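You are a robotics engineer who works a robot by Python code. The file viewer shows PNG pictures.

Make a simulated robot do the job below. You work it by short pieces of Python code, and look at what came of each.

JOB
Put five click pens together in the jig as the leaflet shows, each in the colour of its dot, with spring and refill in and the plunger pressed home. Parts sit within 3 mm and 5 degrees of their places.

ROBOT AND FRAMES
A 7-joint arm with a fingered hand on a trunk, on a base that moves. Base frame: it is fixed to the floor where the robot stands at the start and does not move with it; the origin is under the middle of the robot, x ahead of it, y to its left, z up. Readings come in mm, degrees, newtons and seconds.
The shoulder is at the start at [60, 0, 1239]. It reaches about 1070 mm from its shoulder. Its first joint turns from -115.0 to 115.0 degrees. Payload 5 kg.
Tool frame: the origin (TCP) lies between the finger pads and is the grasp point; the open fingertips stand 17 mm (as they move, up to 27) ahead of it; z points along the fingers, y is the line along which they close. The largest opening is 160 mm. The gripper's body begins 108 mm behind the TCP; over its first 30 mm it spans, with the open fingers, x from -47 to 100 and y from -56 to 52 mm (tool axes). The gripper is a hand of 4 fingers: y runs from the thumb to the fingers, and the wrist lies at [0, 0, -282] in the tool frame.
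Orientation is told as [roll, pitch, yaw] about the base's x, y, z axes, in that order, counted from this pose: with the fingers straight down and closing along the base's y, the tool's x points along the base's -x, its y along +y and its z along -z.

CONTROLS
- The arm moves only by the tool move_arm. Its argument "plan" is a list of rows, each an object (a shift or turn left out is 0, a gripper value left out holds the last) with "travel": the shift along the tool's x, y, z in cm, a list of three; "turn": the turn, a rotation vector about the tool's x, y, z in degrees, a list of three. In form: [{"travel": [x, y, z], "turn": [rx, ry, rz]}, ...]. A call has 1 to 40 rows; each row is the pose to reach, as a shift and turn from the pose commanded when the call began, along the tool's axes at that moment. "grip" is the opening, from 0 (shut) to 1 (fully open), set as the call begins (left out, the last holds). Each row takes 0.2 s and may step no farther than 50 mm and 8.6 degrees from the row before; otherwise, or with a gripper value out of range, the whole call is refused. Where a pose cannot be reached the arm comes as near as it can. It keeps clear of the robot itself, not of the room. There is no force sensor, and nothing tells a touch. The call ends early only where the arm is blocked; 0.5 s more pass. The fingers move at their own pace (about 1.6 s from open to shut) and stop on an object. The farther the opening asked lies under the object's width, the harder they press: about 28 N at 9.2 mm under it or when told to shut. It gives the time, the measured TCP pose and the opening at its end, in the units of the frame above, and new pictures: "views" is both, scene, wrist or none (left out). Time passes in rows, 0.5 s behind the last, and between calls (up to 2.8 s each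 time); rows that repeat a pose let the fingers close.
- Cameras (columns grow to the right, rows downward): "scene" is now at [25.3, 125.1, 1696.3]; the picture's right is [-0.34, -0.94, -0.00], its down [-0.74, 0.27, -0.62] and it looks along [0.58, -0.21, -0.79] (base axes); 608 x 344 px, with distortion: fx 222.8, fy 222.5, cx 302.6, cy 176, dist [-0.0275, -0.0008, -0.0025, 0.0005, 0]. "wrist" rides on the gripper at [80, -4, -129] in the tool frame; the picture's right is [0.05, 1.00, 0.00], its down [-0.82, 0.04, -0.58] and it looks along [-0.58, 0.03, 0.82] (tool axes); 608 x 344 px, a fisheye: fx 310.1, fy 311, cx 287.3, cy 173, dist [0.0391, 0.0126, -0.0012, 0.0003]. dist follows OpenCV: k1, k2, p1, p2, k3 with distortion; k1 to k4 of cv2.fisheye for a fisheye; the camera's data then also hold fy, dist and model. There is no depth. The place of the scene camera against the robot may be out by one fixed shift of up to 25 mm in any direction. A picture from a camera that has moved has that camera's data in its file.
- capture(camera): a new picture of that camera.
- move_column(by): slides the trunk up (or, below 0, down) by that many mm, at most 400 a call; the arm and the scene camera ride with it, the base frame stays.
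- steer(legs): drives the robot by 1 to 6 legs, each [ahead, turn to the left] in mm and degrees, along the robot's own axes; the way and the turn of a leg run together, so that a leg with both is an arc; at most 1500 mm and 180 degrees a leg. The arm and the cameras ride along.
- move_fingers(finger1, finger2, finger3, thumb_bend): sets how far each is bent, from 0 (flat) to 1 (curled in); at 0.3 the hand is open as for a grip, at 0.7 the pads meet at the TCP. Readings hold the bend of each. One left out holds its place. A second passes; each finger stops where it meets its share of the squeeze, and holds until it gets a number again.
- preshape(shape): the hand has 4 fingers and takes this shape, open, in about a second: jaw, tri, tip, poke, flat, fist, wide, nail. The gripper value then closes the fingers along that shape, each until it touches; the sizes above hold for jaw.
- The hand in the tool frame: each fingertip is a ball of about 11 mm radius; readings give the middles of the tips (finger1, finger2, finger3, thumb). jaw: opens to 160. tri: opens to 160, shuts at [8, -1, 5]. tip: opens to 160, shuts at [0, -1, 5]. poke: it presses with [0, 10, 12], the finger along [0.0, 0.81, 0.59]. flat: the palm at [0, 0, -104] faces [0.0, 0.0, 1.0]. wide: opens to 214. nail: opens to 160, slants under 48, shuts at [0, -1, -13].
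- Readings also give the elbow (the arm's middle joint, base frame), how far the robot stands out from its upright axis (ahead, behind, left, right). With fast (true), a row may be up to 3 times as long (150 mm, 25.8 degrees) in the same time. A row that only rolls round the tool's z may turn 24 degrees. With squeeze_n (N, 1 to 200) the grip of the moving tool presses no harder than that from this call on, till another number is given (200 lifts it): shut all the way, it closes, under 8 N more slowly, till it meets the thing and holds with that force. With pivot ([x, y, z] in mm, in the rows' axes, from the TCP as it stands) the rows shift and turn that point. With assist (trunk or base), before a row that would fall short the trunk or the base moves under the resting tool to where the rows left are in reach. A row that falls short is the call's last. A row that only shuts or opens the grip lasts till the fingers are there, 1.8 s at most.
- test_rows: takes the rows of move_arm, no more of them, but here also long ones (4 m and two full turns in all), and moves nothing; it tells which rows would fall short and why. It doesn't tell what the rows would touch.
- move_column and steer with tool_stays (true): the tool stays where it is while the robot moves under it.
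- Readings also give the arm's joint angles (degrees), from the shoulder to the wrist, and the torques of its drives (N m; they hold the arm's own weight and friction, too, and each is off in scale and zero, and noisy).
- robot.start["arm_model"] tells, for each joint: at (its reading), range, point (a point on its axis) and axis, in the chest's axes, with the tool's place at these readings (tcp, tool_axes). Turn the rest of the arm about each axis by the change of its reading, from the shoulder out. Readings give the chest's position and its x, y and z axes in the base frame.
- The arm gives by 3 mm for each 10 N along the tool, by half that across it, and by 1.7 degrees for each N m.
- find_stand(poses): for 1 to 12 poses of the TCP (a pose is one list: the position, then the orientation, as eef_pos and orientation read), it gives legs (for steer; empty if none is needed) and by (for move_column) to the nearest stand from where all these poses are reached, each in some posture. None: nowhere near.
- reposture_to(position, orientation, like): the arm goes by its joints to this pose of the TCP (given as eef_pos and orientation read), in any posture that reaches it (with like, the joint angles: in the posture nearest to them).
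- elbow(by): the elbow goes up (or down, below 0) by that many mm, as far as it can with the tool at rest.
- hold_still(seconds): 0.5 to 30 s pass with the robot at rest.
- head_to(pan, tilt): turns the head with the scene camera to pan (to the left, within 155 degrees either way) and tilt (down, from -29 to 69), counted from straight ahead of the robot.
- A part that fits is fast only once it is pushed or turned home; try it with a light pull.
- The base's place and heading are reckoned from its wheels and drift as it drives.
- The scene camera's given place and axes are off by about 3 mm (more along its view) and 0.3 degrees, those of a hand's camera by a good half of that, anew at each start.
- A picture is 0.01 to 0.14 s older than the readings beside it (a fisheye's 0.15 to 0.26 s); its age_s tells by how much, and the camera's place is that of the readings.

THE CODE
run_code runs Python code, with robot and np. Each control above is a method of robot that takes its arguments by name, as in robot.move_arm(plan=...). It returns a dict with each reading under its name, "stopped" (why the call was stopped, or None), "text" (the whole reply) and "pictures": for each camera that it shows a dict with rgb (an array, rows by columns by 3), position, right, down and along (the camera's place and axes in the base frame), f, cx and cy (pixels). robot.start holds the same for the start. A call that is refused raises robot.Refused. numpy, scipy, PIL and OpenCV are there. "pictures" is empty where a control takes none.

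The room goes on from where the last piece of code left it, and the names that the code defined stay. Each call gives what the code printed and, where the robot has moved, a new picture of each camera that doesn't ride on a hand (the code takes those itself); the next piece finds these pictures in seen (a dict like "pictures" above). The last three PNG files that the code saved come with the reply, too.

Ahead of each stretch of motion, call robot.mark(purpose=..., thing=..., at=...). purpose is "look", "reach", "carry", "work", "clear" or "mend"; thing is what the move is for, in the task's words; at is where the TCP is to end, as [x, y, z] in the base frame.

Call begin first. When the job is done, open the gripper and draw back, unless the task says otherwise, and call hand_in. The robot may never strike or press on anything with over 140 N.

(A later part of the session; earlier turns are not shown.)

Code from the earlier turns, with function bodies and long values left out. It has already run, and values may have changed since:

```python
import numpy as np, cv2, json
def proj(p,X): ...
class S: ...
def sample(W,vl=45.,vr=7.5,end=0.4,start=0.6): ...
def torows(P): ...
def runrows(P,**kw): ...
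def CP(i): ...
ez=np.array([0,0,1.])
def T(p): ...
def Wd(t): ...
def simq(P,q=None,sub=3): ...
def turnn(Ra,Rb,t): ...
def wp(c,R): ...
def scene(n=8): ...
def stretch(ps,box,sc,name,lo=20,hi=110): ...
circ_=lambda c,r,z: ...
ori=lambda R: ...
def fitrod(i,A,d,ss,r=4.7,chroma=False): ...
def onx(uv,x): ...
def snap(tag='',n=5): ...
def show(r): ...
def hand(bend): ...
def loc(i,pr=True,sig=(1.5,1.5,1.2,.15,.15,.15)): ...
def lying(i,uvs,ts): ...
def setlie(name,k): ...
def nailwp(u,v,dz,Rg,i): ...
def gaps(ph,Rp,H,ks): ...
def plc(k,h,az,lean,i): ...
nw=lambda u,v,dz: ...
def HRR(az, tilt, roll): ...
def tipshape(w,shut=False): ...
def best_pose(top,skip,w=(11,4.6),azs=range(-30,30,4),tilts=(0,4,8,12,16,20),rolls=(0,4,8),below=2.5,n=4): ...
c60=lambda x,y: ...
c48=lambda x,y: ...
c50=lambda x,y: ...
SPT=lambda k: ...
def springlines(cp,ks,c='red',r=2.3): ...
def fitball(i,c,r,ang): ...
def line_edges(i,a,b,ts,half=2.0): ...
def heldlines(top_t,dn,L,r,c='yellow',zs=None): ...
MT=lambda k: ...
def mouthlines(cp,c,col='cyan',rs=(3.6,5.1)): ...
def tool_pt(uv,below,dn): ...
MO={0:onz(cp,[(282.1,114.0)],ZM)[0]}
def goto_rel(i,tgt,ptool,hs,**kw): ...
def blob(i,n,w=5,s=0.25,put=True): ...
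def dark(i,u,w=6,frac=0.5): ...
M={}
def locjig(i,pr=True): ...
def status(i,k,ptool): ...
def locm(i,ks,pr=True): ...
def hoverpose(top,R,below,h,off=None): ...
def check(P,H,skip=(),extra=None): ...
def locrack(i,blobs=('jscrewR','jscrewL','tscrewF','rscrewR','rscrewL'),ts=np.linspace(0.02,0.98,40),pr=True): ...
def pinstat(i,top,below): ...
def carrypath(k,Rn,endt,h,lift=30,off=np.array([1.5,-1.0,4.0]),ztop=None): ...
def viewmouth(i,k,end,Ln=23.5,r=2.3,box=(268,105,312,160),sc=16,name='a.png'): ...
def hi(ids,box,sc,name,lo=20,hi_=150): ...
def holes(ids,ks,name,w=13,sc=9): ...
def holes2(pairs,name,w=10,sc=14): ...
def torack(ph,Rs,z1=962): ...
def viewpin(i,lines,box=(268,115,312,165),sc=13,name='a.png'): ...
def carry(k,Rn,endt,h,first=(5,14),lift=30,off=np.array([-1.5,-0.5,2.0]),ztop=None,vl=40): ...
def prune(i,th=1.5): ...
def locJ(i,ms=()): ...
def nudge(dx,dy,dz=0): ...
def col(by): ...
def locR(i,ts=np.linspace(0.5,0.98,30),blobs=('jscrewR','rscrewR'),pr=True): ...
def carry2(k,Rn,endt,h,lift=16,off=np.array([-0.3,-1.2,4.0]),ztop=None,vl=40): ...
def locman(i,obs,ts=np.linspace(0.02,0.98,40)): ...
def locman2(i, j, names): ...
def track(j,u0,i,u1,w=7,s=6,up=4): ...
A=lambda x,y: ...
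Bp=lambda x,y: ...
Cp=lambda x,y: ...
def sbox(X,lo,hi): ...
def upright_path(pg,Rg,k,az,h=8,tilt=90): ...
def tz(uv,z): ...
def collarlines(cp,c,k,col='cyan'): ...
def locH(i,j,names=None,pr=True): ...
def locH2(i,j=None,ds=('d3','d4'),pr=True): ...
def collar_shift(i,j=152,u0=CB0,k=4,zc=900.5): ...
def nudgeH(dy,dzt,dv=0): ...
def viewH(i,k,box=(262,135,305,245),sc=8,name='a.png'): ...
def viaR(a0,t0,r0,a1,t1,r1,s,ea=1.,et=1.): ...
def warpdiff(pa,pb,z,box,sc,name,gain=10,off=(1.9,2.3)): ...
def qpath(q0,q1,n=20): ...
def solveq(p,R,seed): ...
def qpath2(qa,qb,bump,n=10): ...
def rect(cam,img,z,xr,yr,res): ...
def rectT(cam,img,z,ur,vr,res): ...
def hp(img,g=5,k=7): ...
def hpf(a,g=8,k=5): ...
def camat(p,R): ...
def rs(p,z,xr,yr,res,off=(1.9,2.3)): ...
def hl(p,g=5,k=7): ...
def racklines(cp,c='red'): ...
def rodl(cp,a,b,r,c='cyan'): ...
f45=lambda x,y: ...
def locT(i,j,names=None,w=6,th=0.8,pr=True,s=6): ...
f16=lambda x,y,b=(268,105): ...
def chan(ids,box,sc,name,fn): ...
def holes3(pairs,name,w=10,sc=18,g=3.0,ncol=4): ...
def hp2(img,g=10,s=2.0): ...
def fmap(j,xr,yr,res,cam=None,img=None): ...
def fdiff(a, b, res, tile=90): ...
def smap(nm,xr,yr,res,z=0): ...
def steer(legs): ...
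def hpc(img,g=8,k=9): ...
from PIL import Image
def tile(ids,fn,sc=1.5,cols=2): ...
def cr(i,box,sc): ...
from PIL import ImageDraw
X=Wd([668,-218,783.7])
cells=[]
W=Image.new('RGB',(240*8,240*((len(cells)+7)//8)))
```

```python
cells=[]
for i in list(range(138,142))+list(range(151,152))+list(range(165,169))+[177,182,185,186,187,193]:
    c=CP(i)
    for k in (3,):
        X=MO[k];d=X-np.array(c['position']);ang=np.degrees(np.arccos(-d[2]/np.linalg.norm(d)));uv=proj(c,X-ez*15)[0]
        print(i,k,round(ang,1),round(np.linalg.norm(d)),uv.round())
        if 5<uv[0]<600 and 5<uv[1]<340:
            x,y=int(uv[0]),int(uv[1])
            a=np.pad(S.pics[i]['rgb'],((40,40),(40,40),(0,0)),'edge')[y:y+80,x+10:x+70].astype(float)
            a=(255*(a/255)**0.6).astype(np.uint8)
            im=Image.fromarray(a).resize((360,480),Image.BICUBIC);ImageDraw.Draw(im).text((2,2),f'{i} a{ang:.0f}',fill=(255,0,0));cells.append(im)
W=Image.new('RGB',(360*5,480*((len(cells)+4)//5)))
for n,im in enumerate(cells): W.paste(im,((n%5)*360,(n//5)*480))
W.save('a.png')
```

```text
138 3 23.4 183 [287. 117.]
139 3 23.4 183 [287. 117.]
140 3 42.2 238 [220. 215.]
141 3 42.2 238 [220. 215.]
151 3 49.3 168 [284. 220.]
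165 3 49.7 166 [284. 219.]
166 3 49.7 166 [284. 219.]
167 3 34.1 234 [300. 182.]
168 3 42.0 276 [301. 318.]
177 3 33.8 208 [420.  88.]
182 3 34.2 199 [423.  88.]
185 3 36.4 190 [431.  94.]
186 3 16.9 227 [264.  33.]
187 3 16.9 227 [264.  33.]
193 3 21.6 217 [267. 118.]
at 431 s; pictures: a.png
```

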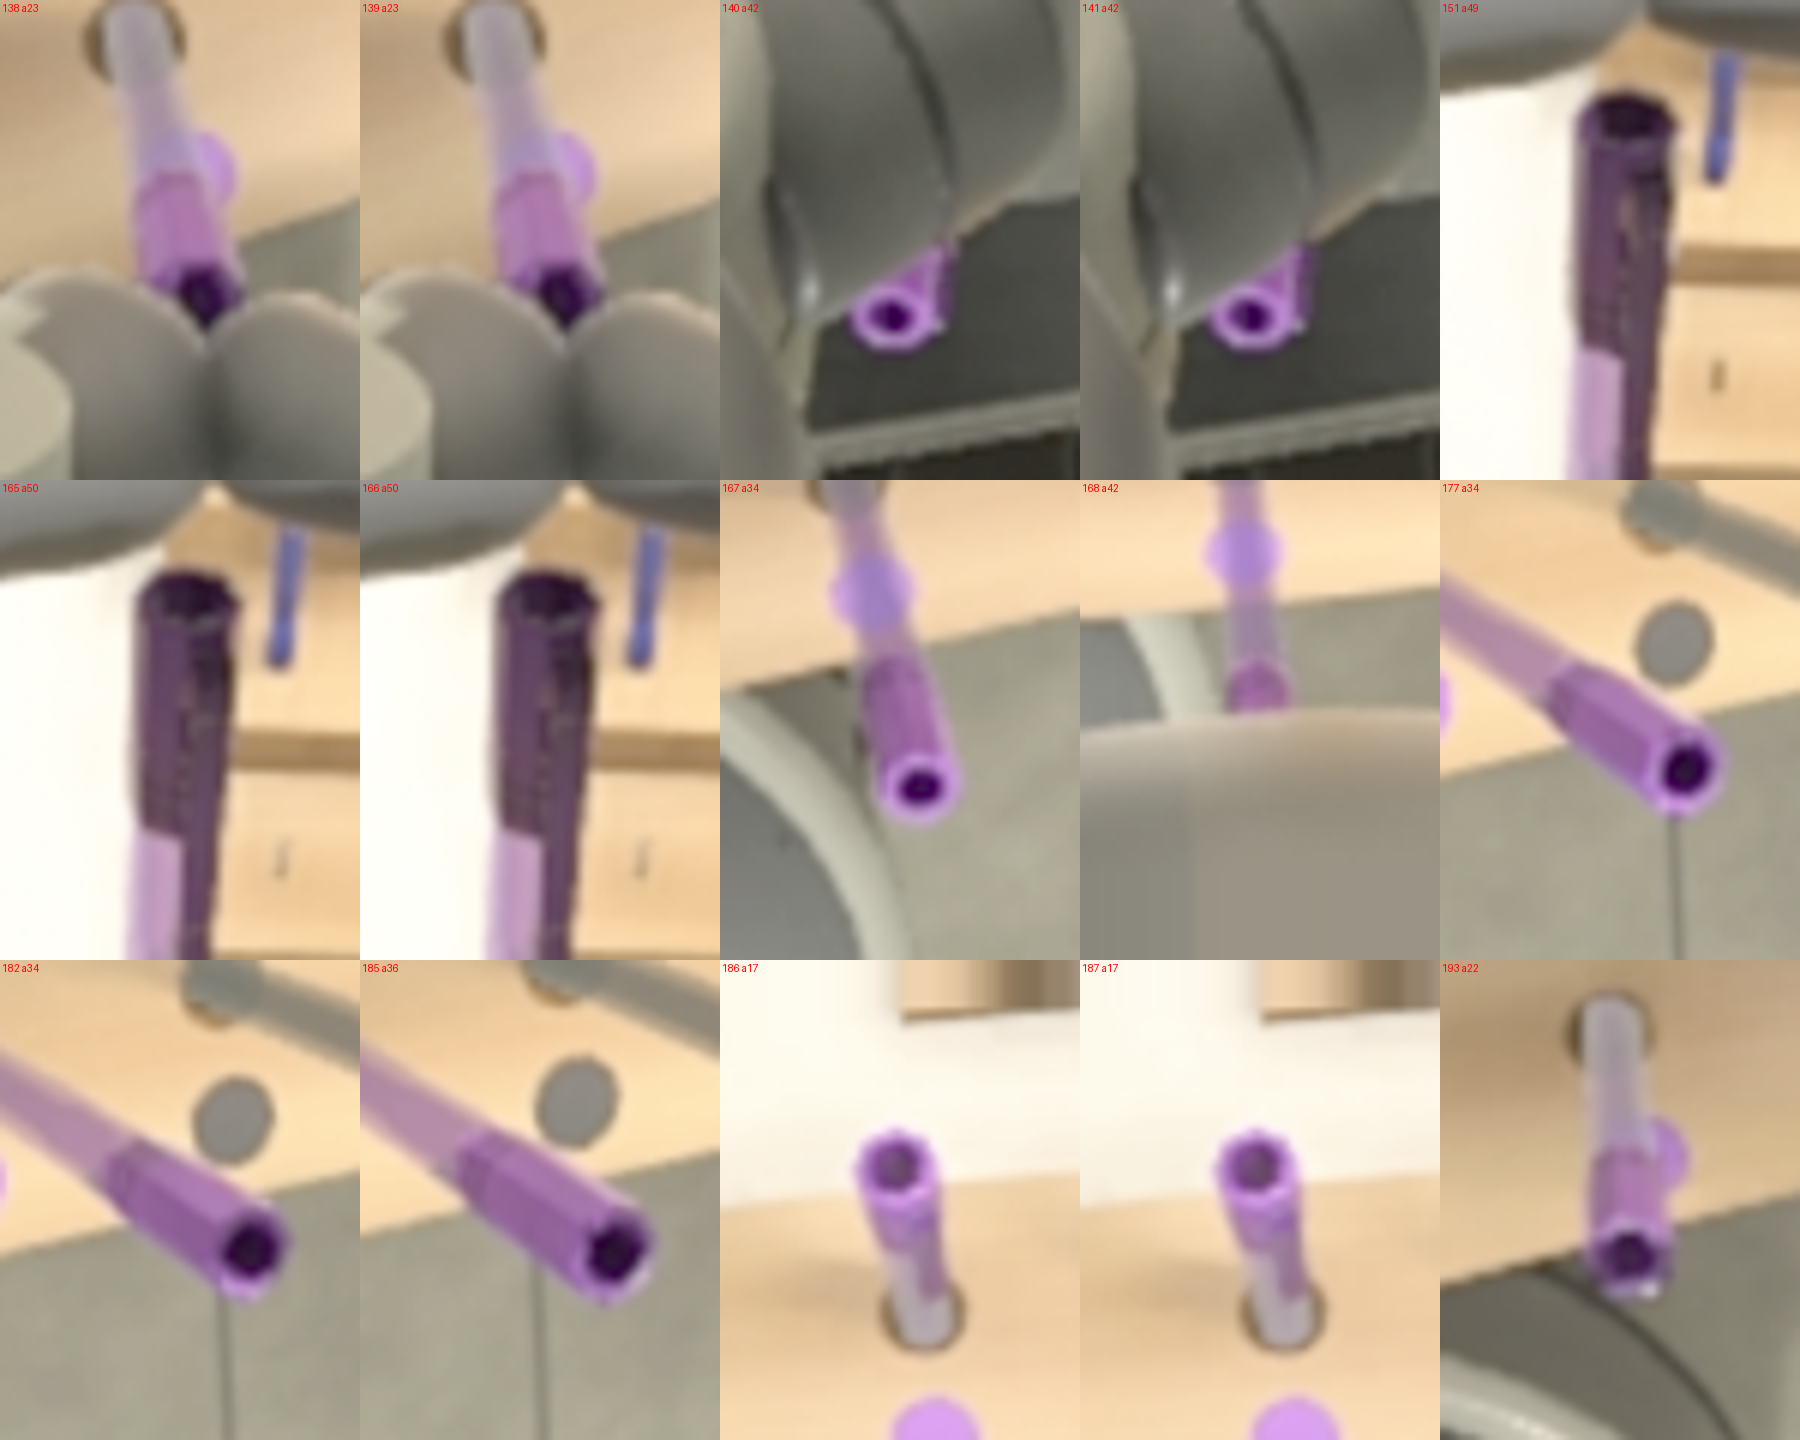

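```python
HM=np.zeros((344,608),np.uint8)
for poly in ([(110,516),(85,345),(66,300),(100,262),(130,262),(168,222),(215,186),(250,174),(284,200),(265,292),(218,337),(233,390),(303,495),(303,516)],[(603,516),(603,495),(657,360),(637,300),(585,232),(598,197),(640,197),(702,247),(735,285),(768,215),(773,178),(810,162),(848,193),(865,260),(828,380),(825,478),(890,516)],[(100,516),(150,488),(300,490),(400,472),(520,472),(620,488),(760,468),(830,476),(890,516)]):
    cv2.fillPoly(HM,[(np.array(poly)/1.5).round().astype(np.int32)],1)
def basehit(c,X,b,r=305,h=330):
    # ray from camera c to floor points X against the base cylinder at b
    hit=np.zeros(len(X),bool)
    for z in np.linspace(0,h,12):
        t=z/c[2];P=X+(c-X)*t;hit|=np.hypot(P[:,0]-b[0],P[:,1]-b[1])<r
    for z in np.linspace(h,min(1200,c[2]-1),25):
        t=z/c[2];P=X+(c-X)*t;hit|=(np.abs(P[:,0]-b[0]+60)<110)&(np.abs(P[:,1]-b[1])<110)
    return hit
def floorview(i,b,xr,yr,res,mask=None):
    xs=np.arange(xr[1],xr[0],-res);ys=np.arange(yr[1],yr[0],-res);Y,Xx=np.meshgrid(ys,xs);X=np.c_[Xx.ravel(),Y.ravel(),np.zeros(Xx.size)]
    c=CP(i);pos=np.array(c['position']);uv=proj(c,X);img=S.pics[i]['rgb'].astype(np.float32)
    ok=(uv[:,0]>2)&(uv[:,0]<605)&(uv[:,1]>2)&(uv[:,1]<341)&((X-pos)@np.array(c['along'])>0)
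    bad=(HM if mask is None else mask).copy();bad|=cv2.dilate(((img[...,0]-img[...,2])>0.42*(img[...,0]+8)).astype(np.uint8),np.ones((3,3),np.uint8))
    ii=np.clip(uv.round().astype(int),0,[607,343]);ok&=bad[ii[:,1],ii[:,0]]==0
    if pos[2]>781:
        P=T(X+(pos-X)*(781/pos[2]));ok&=~((P[:,0]>513)|((P[:,0]>425)&((P[:,1]>0)|(P[:,1]<-570))))
    ok&=~basehit(pos,X,b)
    d=np.linalg.norm(X-pos,axis=1);rr=d/310/np.sqrt(pos[2]/d)
    rr[~ok]=99
    m=cv2.remap(img,uv[:,0].reshape(Xx.shape).astype(np.float32),uv[:,1].reshape(Xx.shape).astype(np.float32),cv2.INTER_CUBIC)
    return m,rr.reshape(Xx.shape)
FV={167:(0,0),187:(0,0),188:(-218,0),189:(-218,0),191:(-218,0),192:(-218,0),193:(14,0),194:(14,0)}
xr,yr,res=(-900,1200),(-1400,1000),3
best=None
for i,b in FV.items():
    m,rr=floorview(i,b,xr,yr,res)
    if best is None: best=rr;M=m
    else: s=rr<best;best=np.where(s,rr,best);M=np.where(s[...,None],m,M)
M[best>90]=0
cm=cv2.applyColorMap(np.clip((best-1)/5*255,0,255).astype(np.uint8),cv2.COLORMAP_JET)[...,::-1].copy();cm[best>90]=0
out=np.hstack([np.clip(M*1.4,0,255).astype(np.uint8),cm]).copy()
for x in range(-800,1201,200): cv2.putText(out,str(x),(0,int((xr[1]-x)/res)),0,.45,(255,255,0))
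for y in range(-1400,1001,200):
    for o in (0,M.shape[1]): cv2.putText(out,str(y),(o+int((yr[1]-y)/res)-12,12),0,.4,(255,255,0))
Image.fromarray(out).save('a.png')
```

```text
at 431 s; pictures: a.png
```

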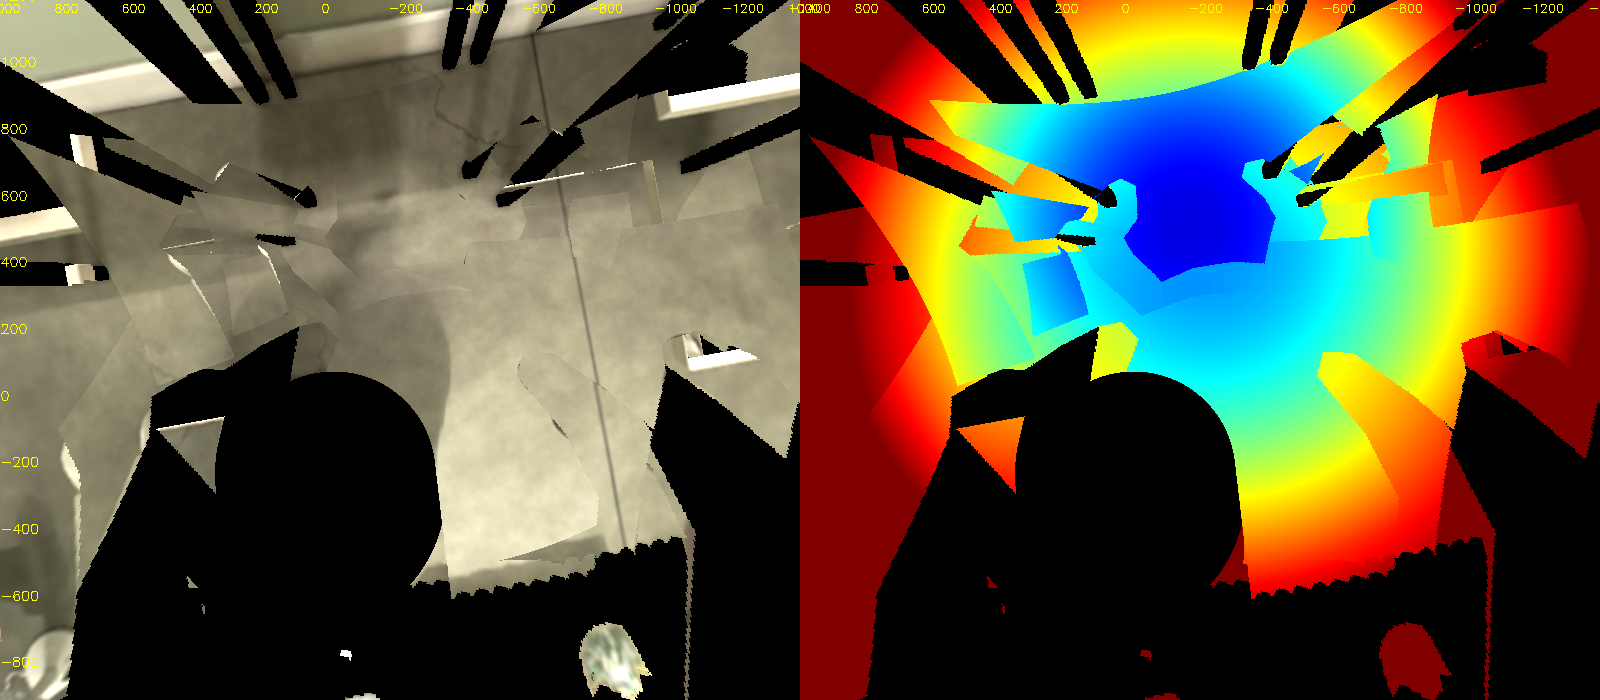

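```python
off=np.array([232,0,600.])
SW=[((330,-30,200),HRR(18,55,0)),((260,-170,200),HRR(-10,30,0)),((430,-380,200),HRR(-18,55,0)),((380,-650,200),HRR(-15,50,0)),((170,-480,200),HRR(-45,33,0)),((-120,-560,200),HRR(-80,35,0))]
P=sample([(np.array(SW[0][0])+off,SW[0][1])])
Q=simq(P);print(len(P),Q[-1].round())
print(robot.test_rows(plan=torows(P))['text'].split('\nfingertips')[0][:300])
allP=[(np.array(p)+off,R) for p,R in SW]
Pfull=sample(allP)
Q=simq(Pfull);print(len(Pfull));print(Q[::4].round())
print(robot.test_rows(plan=torows(allP))['text'].split('\nfingertips')[0][:500])
print([ (j['range']) for j in robot.start['arm_model']['joints']] if 'joints' in robot.start['arm_model'] else robot.start['arm_model'])
```

```text
8 [  4.  67. -13. 132.  -3. -91. 119.]
every row is in reach
39
[[-25.  25.  -9. 130. -16.  -5. 114.]
 [ -9.  57. -13. 136.  -1. -77. 118.]
 [  2.  61. -20. 137.  -7. -78. 125.]
 [  1.  56. -27. 133. -16. -49. 135.]
 [ 10.  66. -26. 111.  -8. -57. 137.]
 [ 29.  78. -29.  87. -19. -68. 147.]
 [ 41.  86. -39.  60. -45. -61. 174.]
 [ 24.  70. -41. 104. -36. -55. 165.]
 [ 23.  67. -43. 125. -23. -53. 164.]
 [ 38.  70. -45. 126. -17. -59. 167.]]
every row is in reach
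{'at': [75.52, 35.92, -19.47, 87.07, -6.07, 69.61, 152.51], 'range': [[-112.0, 112.0], [-18.0, 155.0], [-147.0, 147.0], [2.0, 147.0], [-164.0, 164.0], [-164.0, 164.0], [-172.0, 172.0]], 'point': [[60.0, 0.2, -99.9], [60.0, 0.2, 0.1], [77.0, -65.7, 94.1], [111.6, -252.1, 291.5], [102.0, -379.8, 260.4], [68.8, -607.2, 123.8], [68.8, -607.2, 53.8]], 'axis': [[0.0, -0.0002, -1.0], [0.9682, 0.2501, 0.0], [0.1467, -0.5679, 0.8099], [0.9804, -0.0256, -0.1956], [-0.1241, -0.8506, -0.5109], [0.7681, -0.3994, -0.5005], [-0.0008, -0.0005, -1.0]], 'slides': [False, False, False, False, False, False, False], 'tcp': [68.6, -607.4, -157.9], 'tool_axes': [[-1.0, -0.0007, 0.0008], [-0.0007, 1.0, -0.0005], [-0.0008, -0.0005, -1.0]]}
at 431 s; pictures: scene
```

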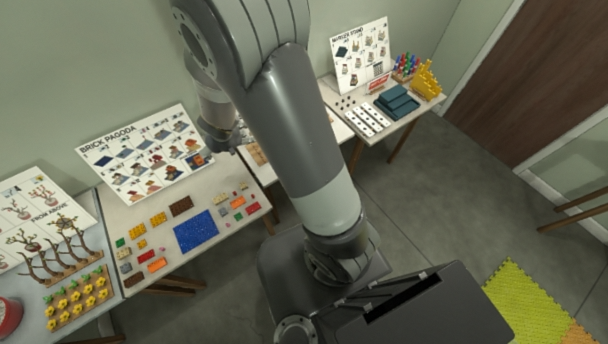

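```python
robot.mark(purpose='mend',thing='lost spring',at=[330,-30,200])
steer([[-230,0]])
print(S.p)
P=sample([(np.array([330,-30,S.p[2]-150]),HRR(18,55,0))])
print(simq(P)[-1].round())
runrows(P,grip=1.0)
print(S.last['elbow'],S.last['chest position'])
```

```text
t 433.0 stop None T [ 382.9  103.  1007.7] w 109.2 q [-24.3, 21.8, -5.4, 126.7, -17.4, 5.7, 111.7] chest 1227.5
   err [3.7 1.5 7.7] [-0.  -0.   0.3]
None [-224.     4.4   -0.1]
[ 354.59  168.33 1000.  ]
[  5.  58. -13. 137.  -8. -86. 118.]
t 434.8 stop None T [324.3 -89.7 853.5] w 158.8 q [6.2, 58.0, -12.7, 135.9, -8.9, -85.6, 117.2] chest 1227.1
   err [ 5.1 -0.3  3.5] [ 0.23 -0.14  0.35]
[184.0, -45.6, 1399.7] [-221.5, 0.3, 1227.1]
at 435 s; pictures: scene
```

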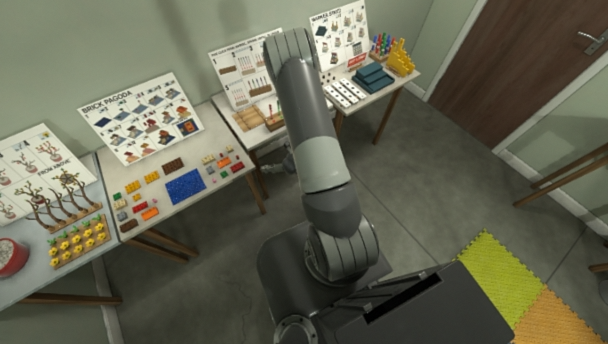

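```python
col(-400)
snap('floor L high',4)
col(-230)
robot.hold_still(seconds=0.5)
snap('floor L',12)
print(S.last['eef_pos'],S.last['elbow'])
def two(i,fn,g=14):
    im=S.pics[i]['rgb'];a=im.astype(np.float32);a=np.clip(a*min(2.2,200/np.percentile(a,90)),0,255).astype(np.uint8)
    l=np.log(im.astype(np.float32).mean(2)+6);d=cv2.GaussianBlur(l,(0,0),0.6)-cv2.GaussianBlur(l,(0,0),4)
    h=np.clip(128+d*128*g,0,255).astype(np.uint8)
    Image.fromarray(a).resize((1824,1032),Image.BICUBIC).save(fn[0]);Image.fromarray(h).resize((1824,1032),Image.BICUBIC).save(fn[1])
two(S.i,('a.png','b.png'))
```

```text
t 439.9 stop None T [325.5 -88.4 455.4] w 158.8 q [5.9, 58.1, -12.9, 135.8, -8.6, -85.7, 117.4] chest 827.6
   err [6.1 1.2 5.4] [ 0.23 -0.14  0.25]
pic 195 floor L high
t 443.1 stop None T [325.4 -90.  224.2] w 158.8 q [5.8, 57.9, -12.9, 135.9, -8.6, -85.6, 117.5] chest 597.3
   err [ 6.3 -0.4  4.2] [ 0.23 -0.14  0.25]
pic 196 floor L
[337.1, -33.0, 224.2] [181.9, -44.3, 772.9]
at 444 s; pictures: scene, a.png, b.png
```

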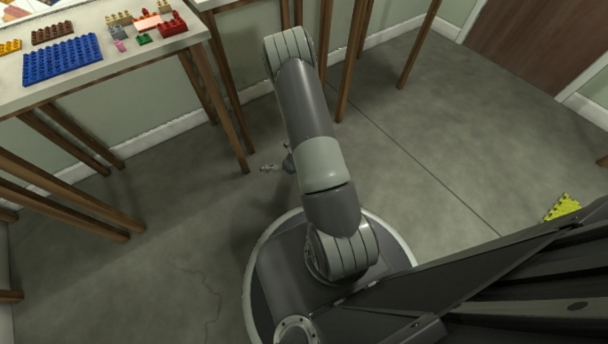

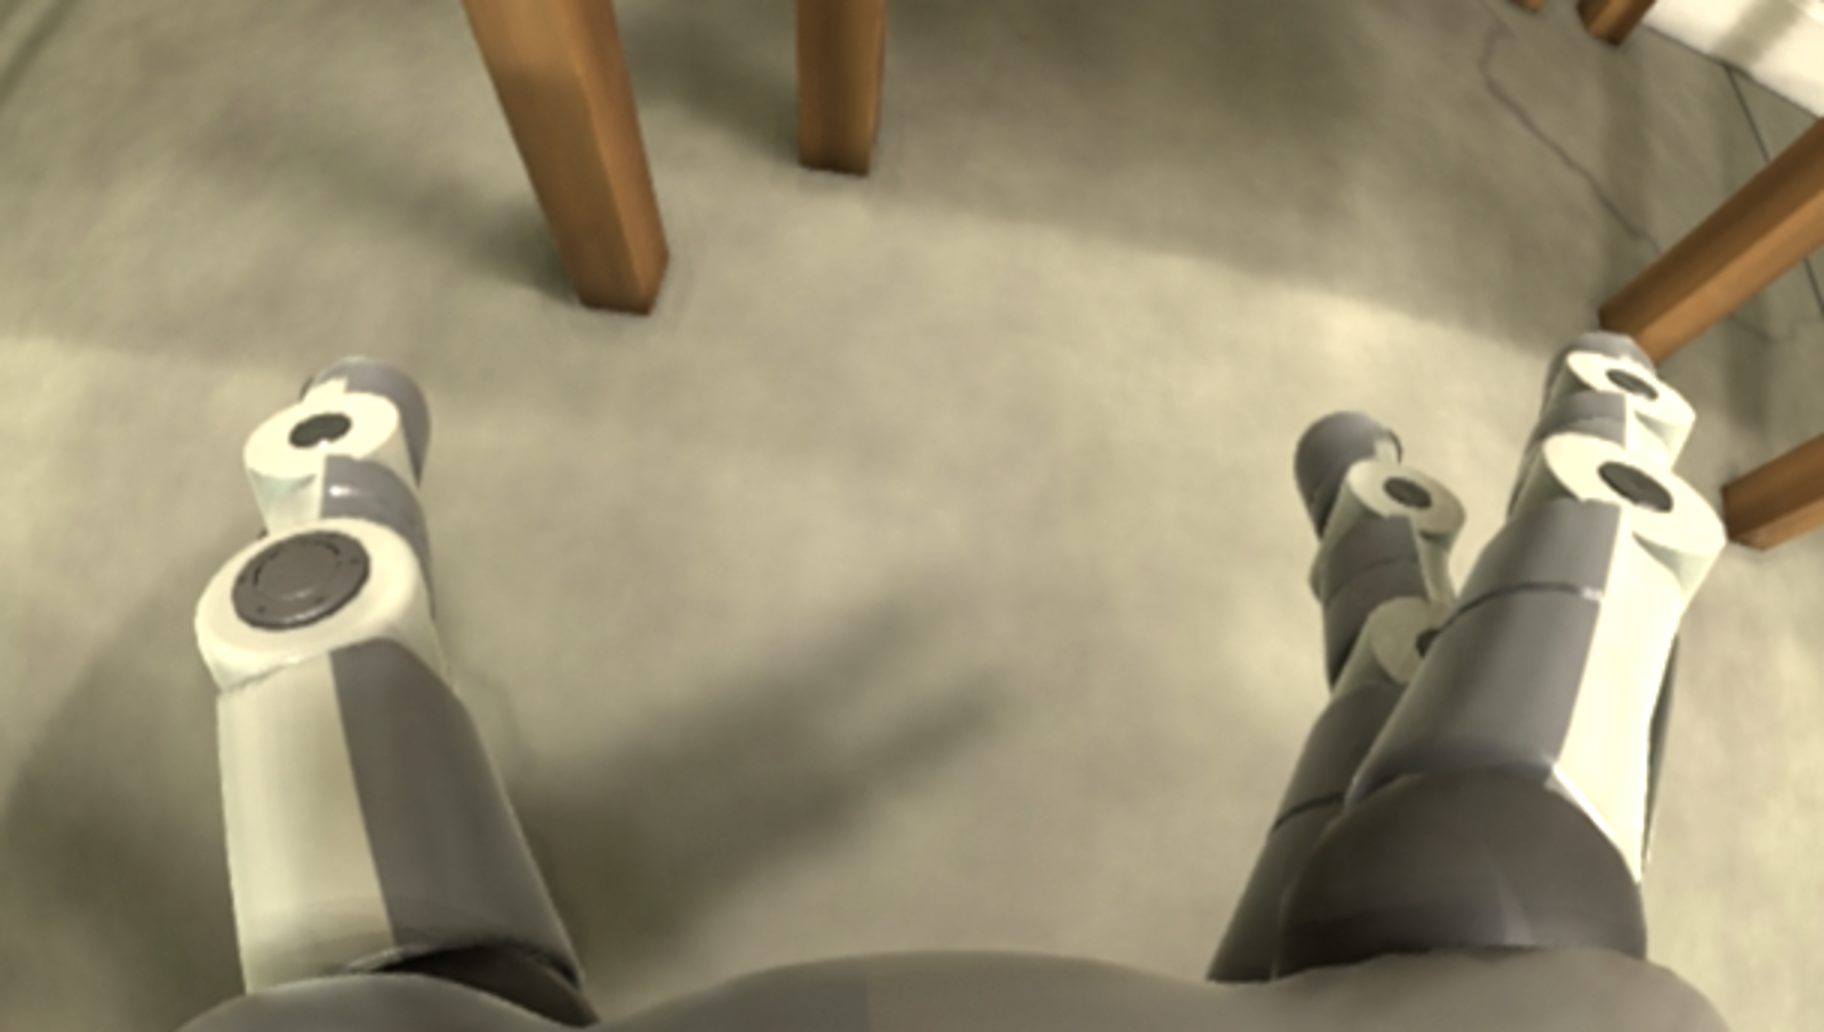

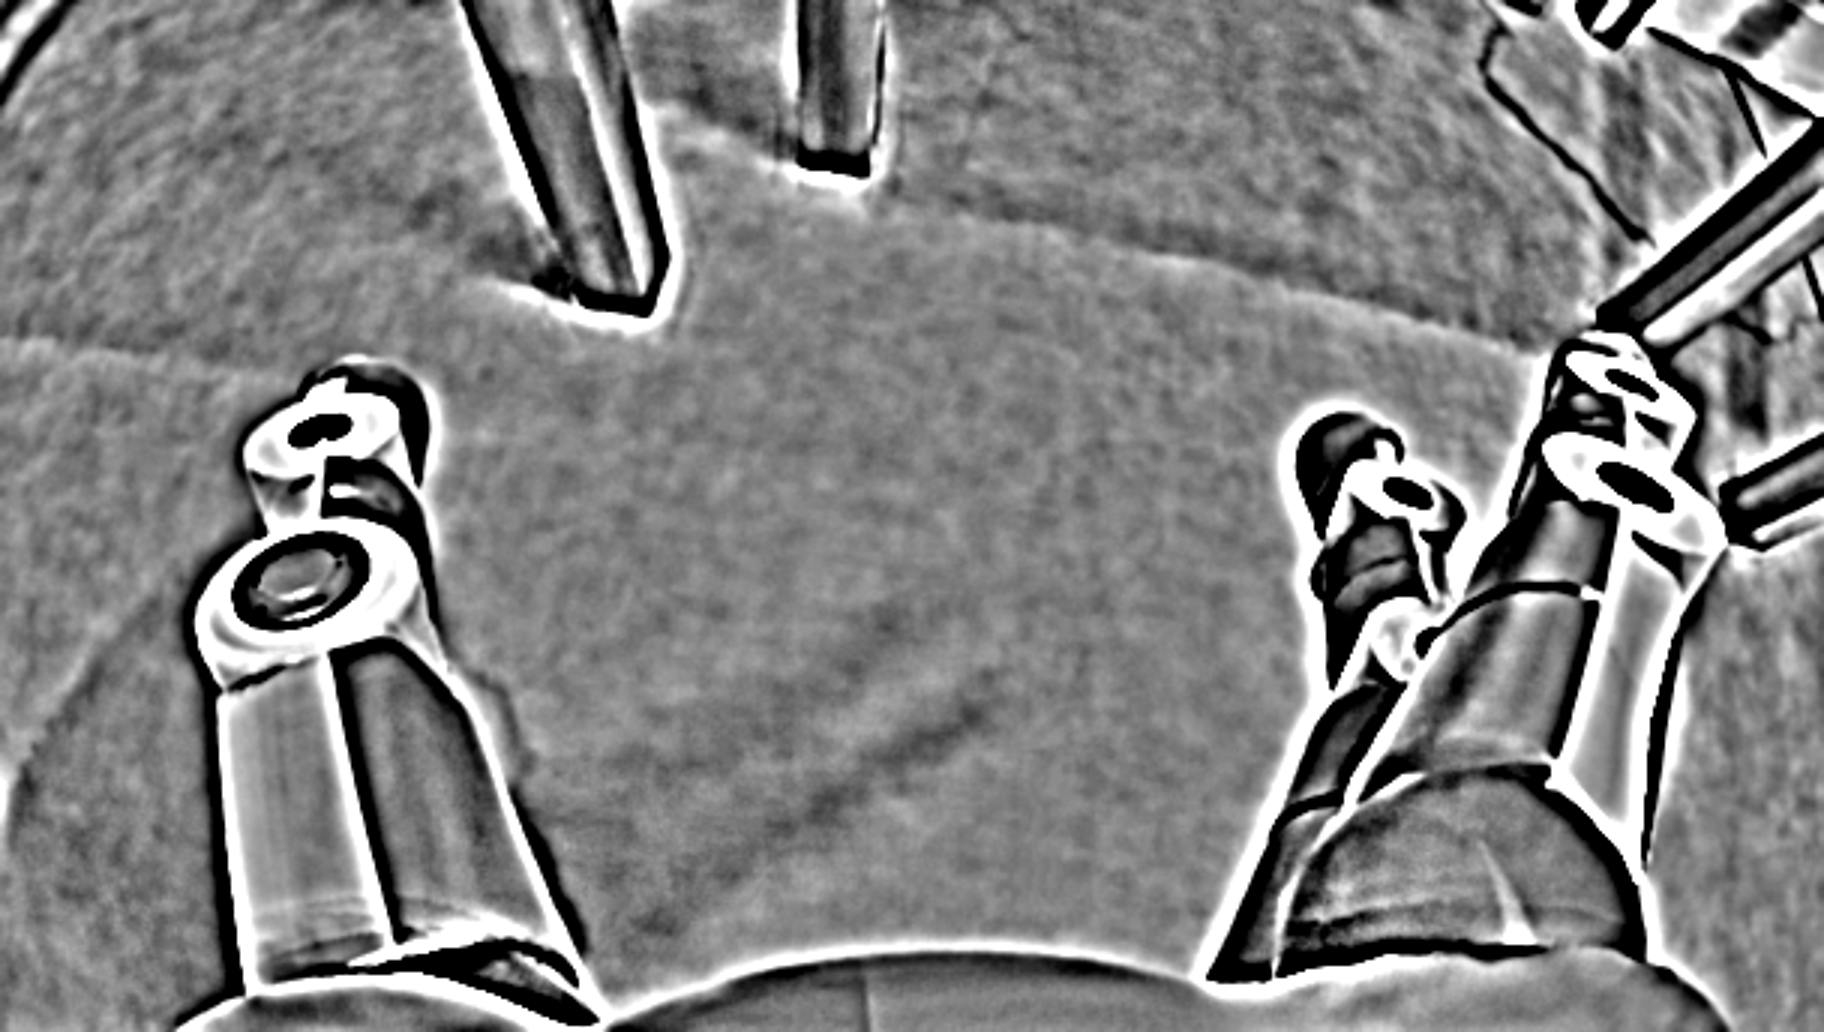

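```python
ps12=scene(12)
robot.mark(purpose='mend',thing='lost spring',at=[250,-230,215])
P=sample([(np.array([250,-230,215.]),HRR(-15,30,0))],start=.8,end=.5)
print(simq(P)[-1].round(),robot.test_rows(plan=torows(P))['text'].split('\nfingertips')[0][:200])
runrows(P)
snap('floor M',12)
two(S.i,('a.png','b.png'))
```

```text
[  9.  47. -26. 135. -28. -44. 133.] every row is in reach
t 445.5 stop None T [ 211.3 -276.1  220.8] w 158.8 q [8.7, 46.9, -26.7, 135.1, -28.3, -43.9, 133.6] chest 596.9
   err [ 7.3 -3.9  5.8] [ 0.06 -0.12  0.25]
pic 197 floor M
at 445 s; pictures: scene, a.png, b.png
```

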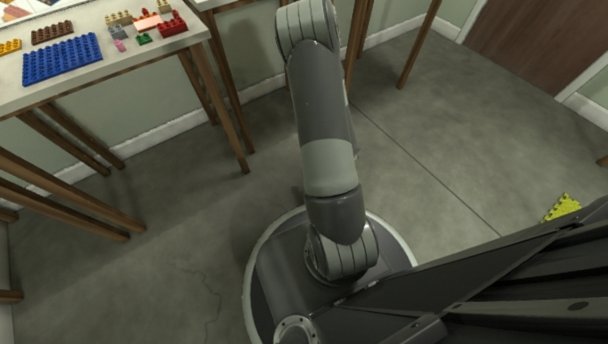

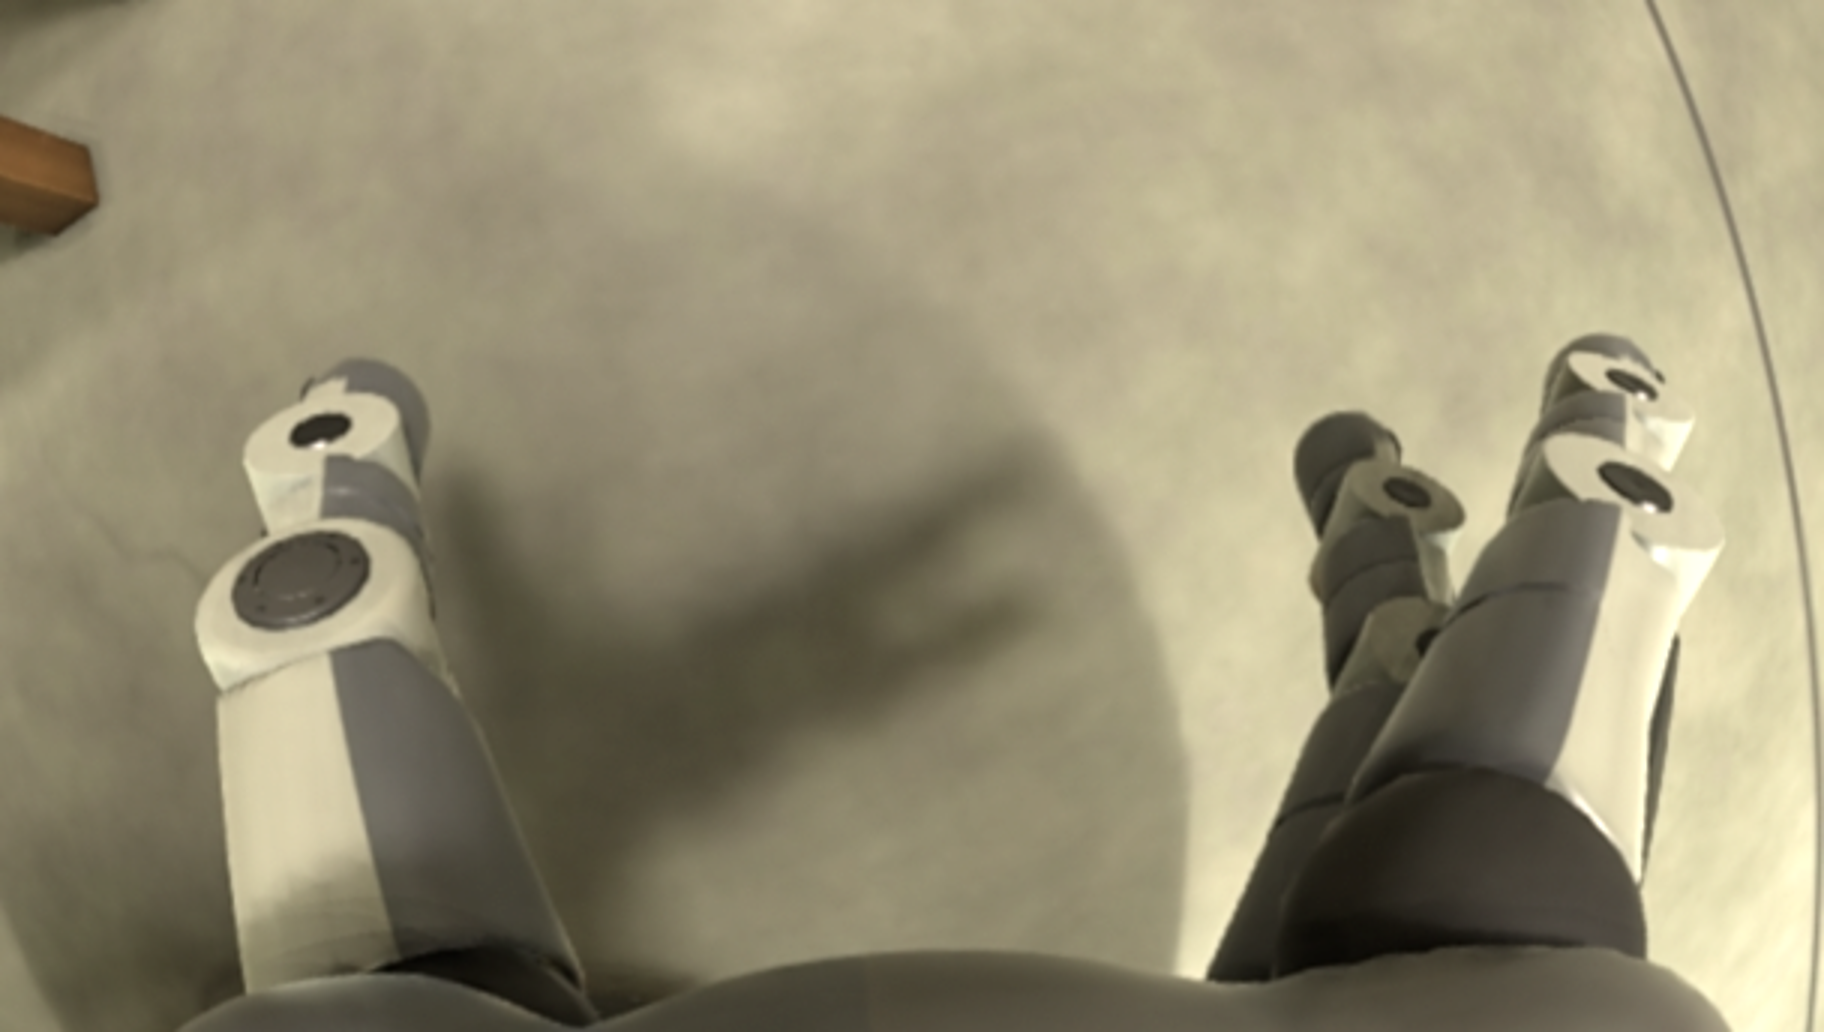

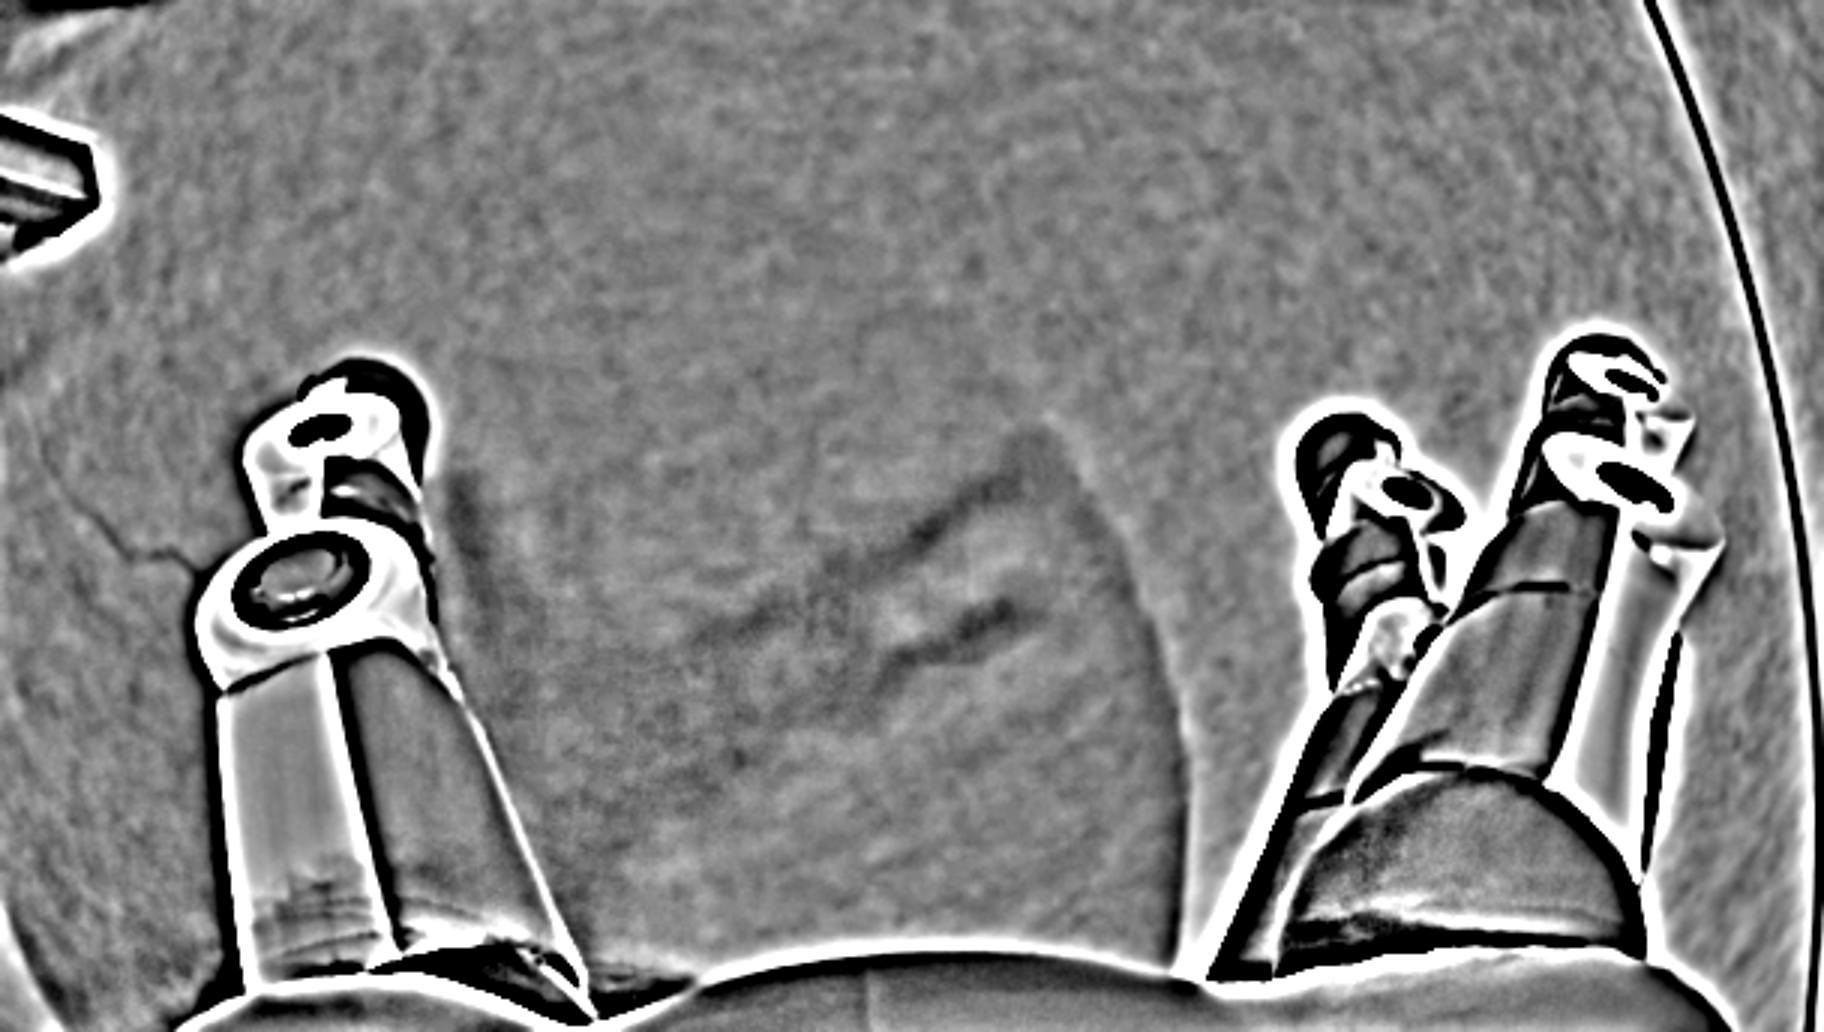

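```python
robot.mark(purpose='mend',thing='lost spring',at=[440,-370,215])
P=sample([(np.array([440,-370,215.]),HRR(-20,58,0))],start=.8,end=.5)
print(simq(P)[-1].round(),robot.test_rows(plan=torows(P))['text'].split('\nfingertips')[0][:200])
runrows(P)
snap('floor legs',12)
print(S.last['elbow'])
two(S.i,('a.png','b.png'),g=9)
```

```text
[ 18.  65. -22. 105.  -5. -61. 133.] every row is in reach
t 447.1 stop None T [ 374.4 -445.5  219.1] w 158.9 q [17.9, 65.3, -22.0, 105.5, -5.1, -61.3, 133.4] chest 598.0
   err [ 8.  -1.4  4.1] [0.17 0.15 0.47]
pic 198 floor legs
[184.5, -130.2, 726.2]
at 447 s; pictures: scene, a.png, b.png
```

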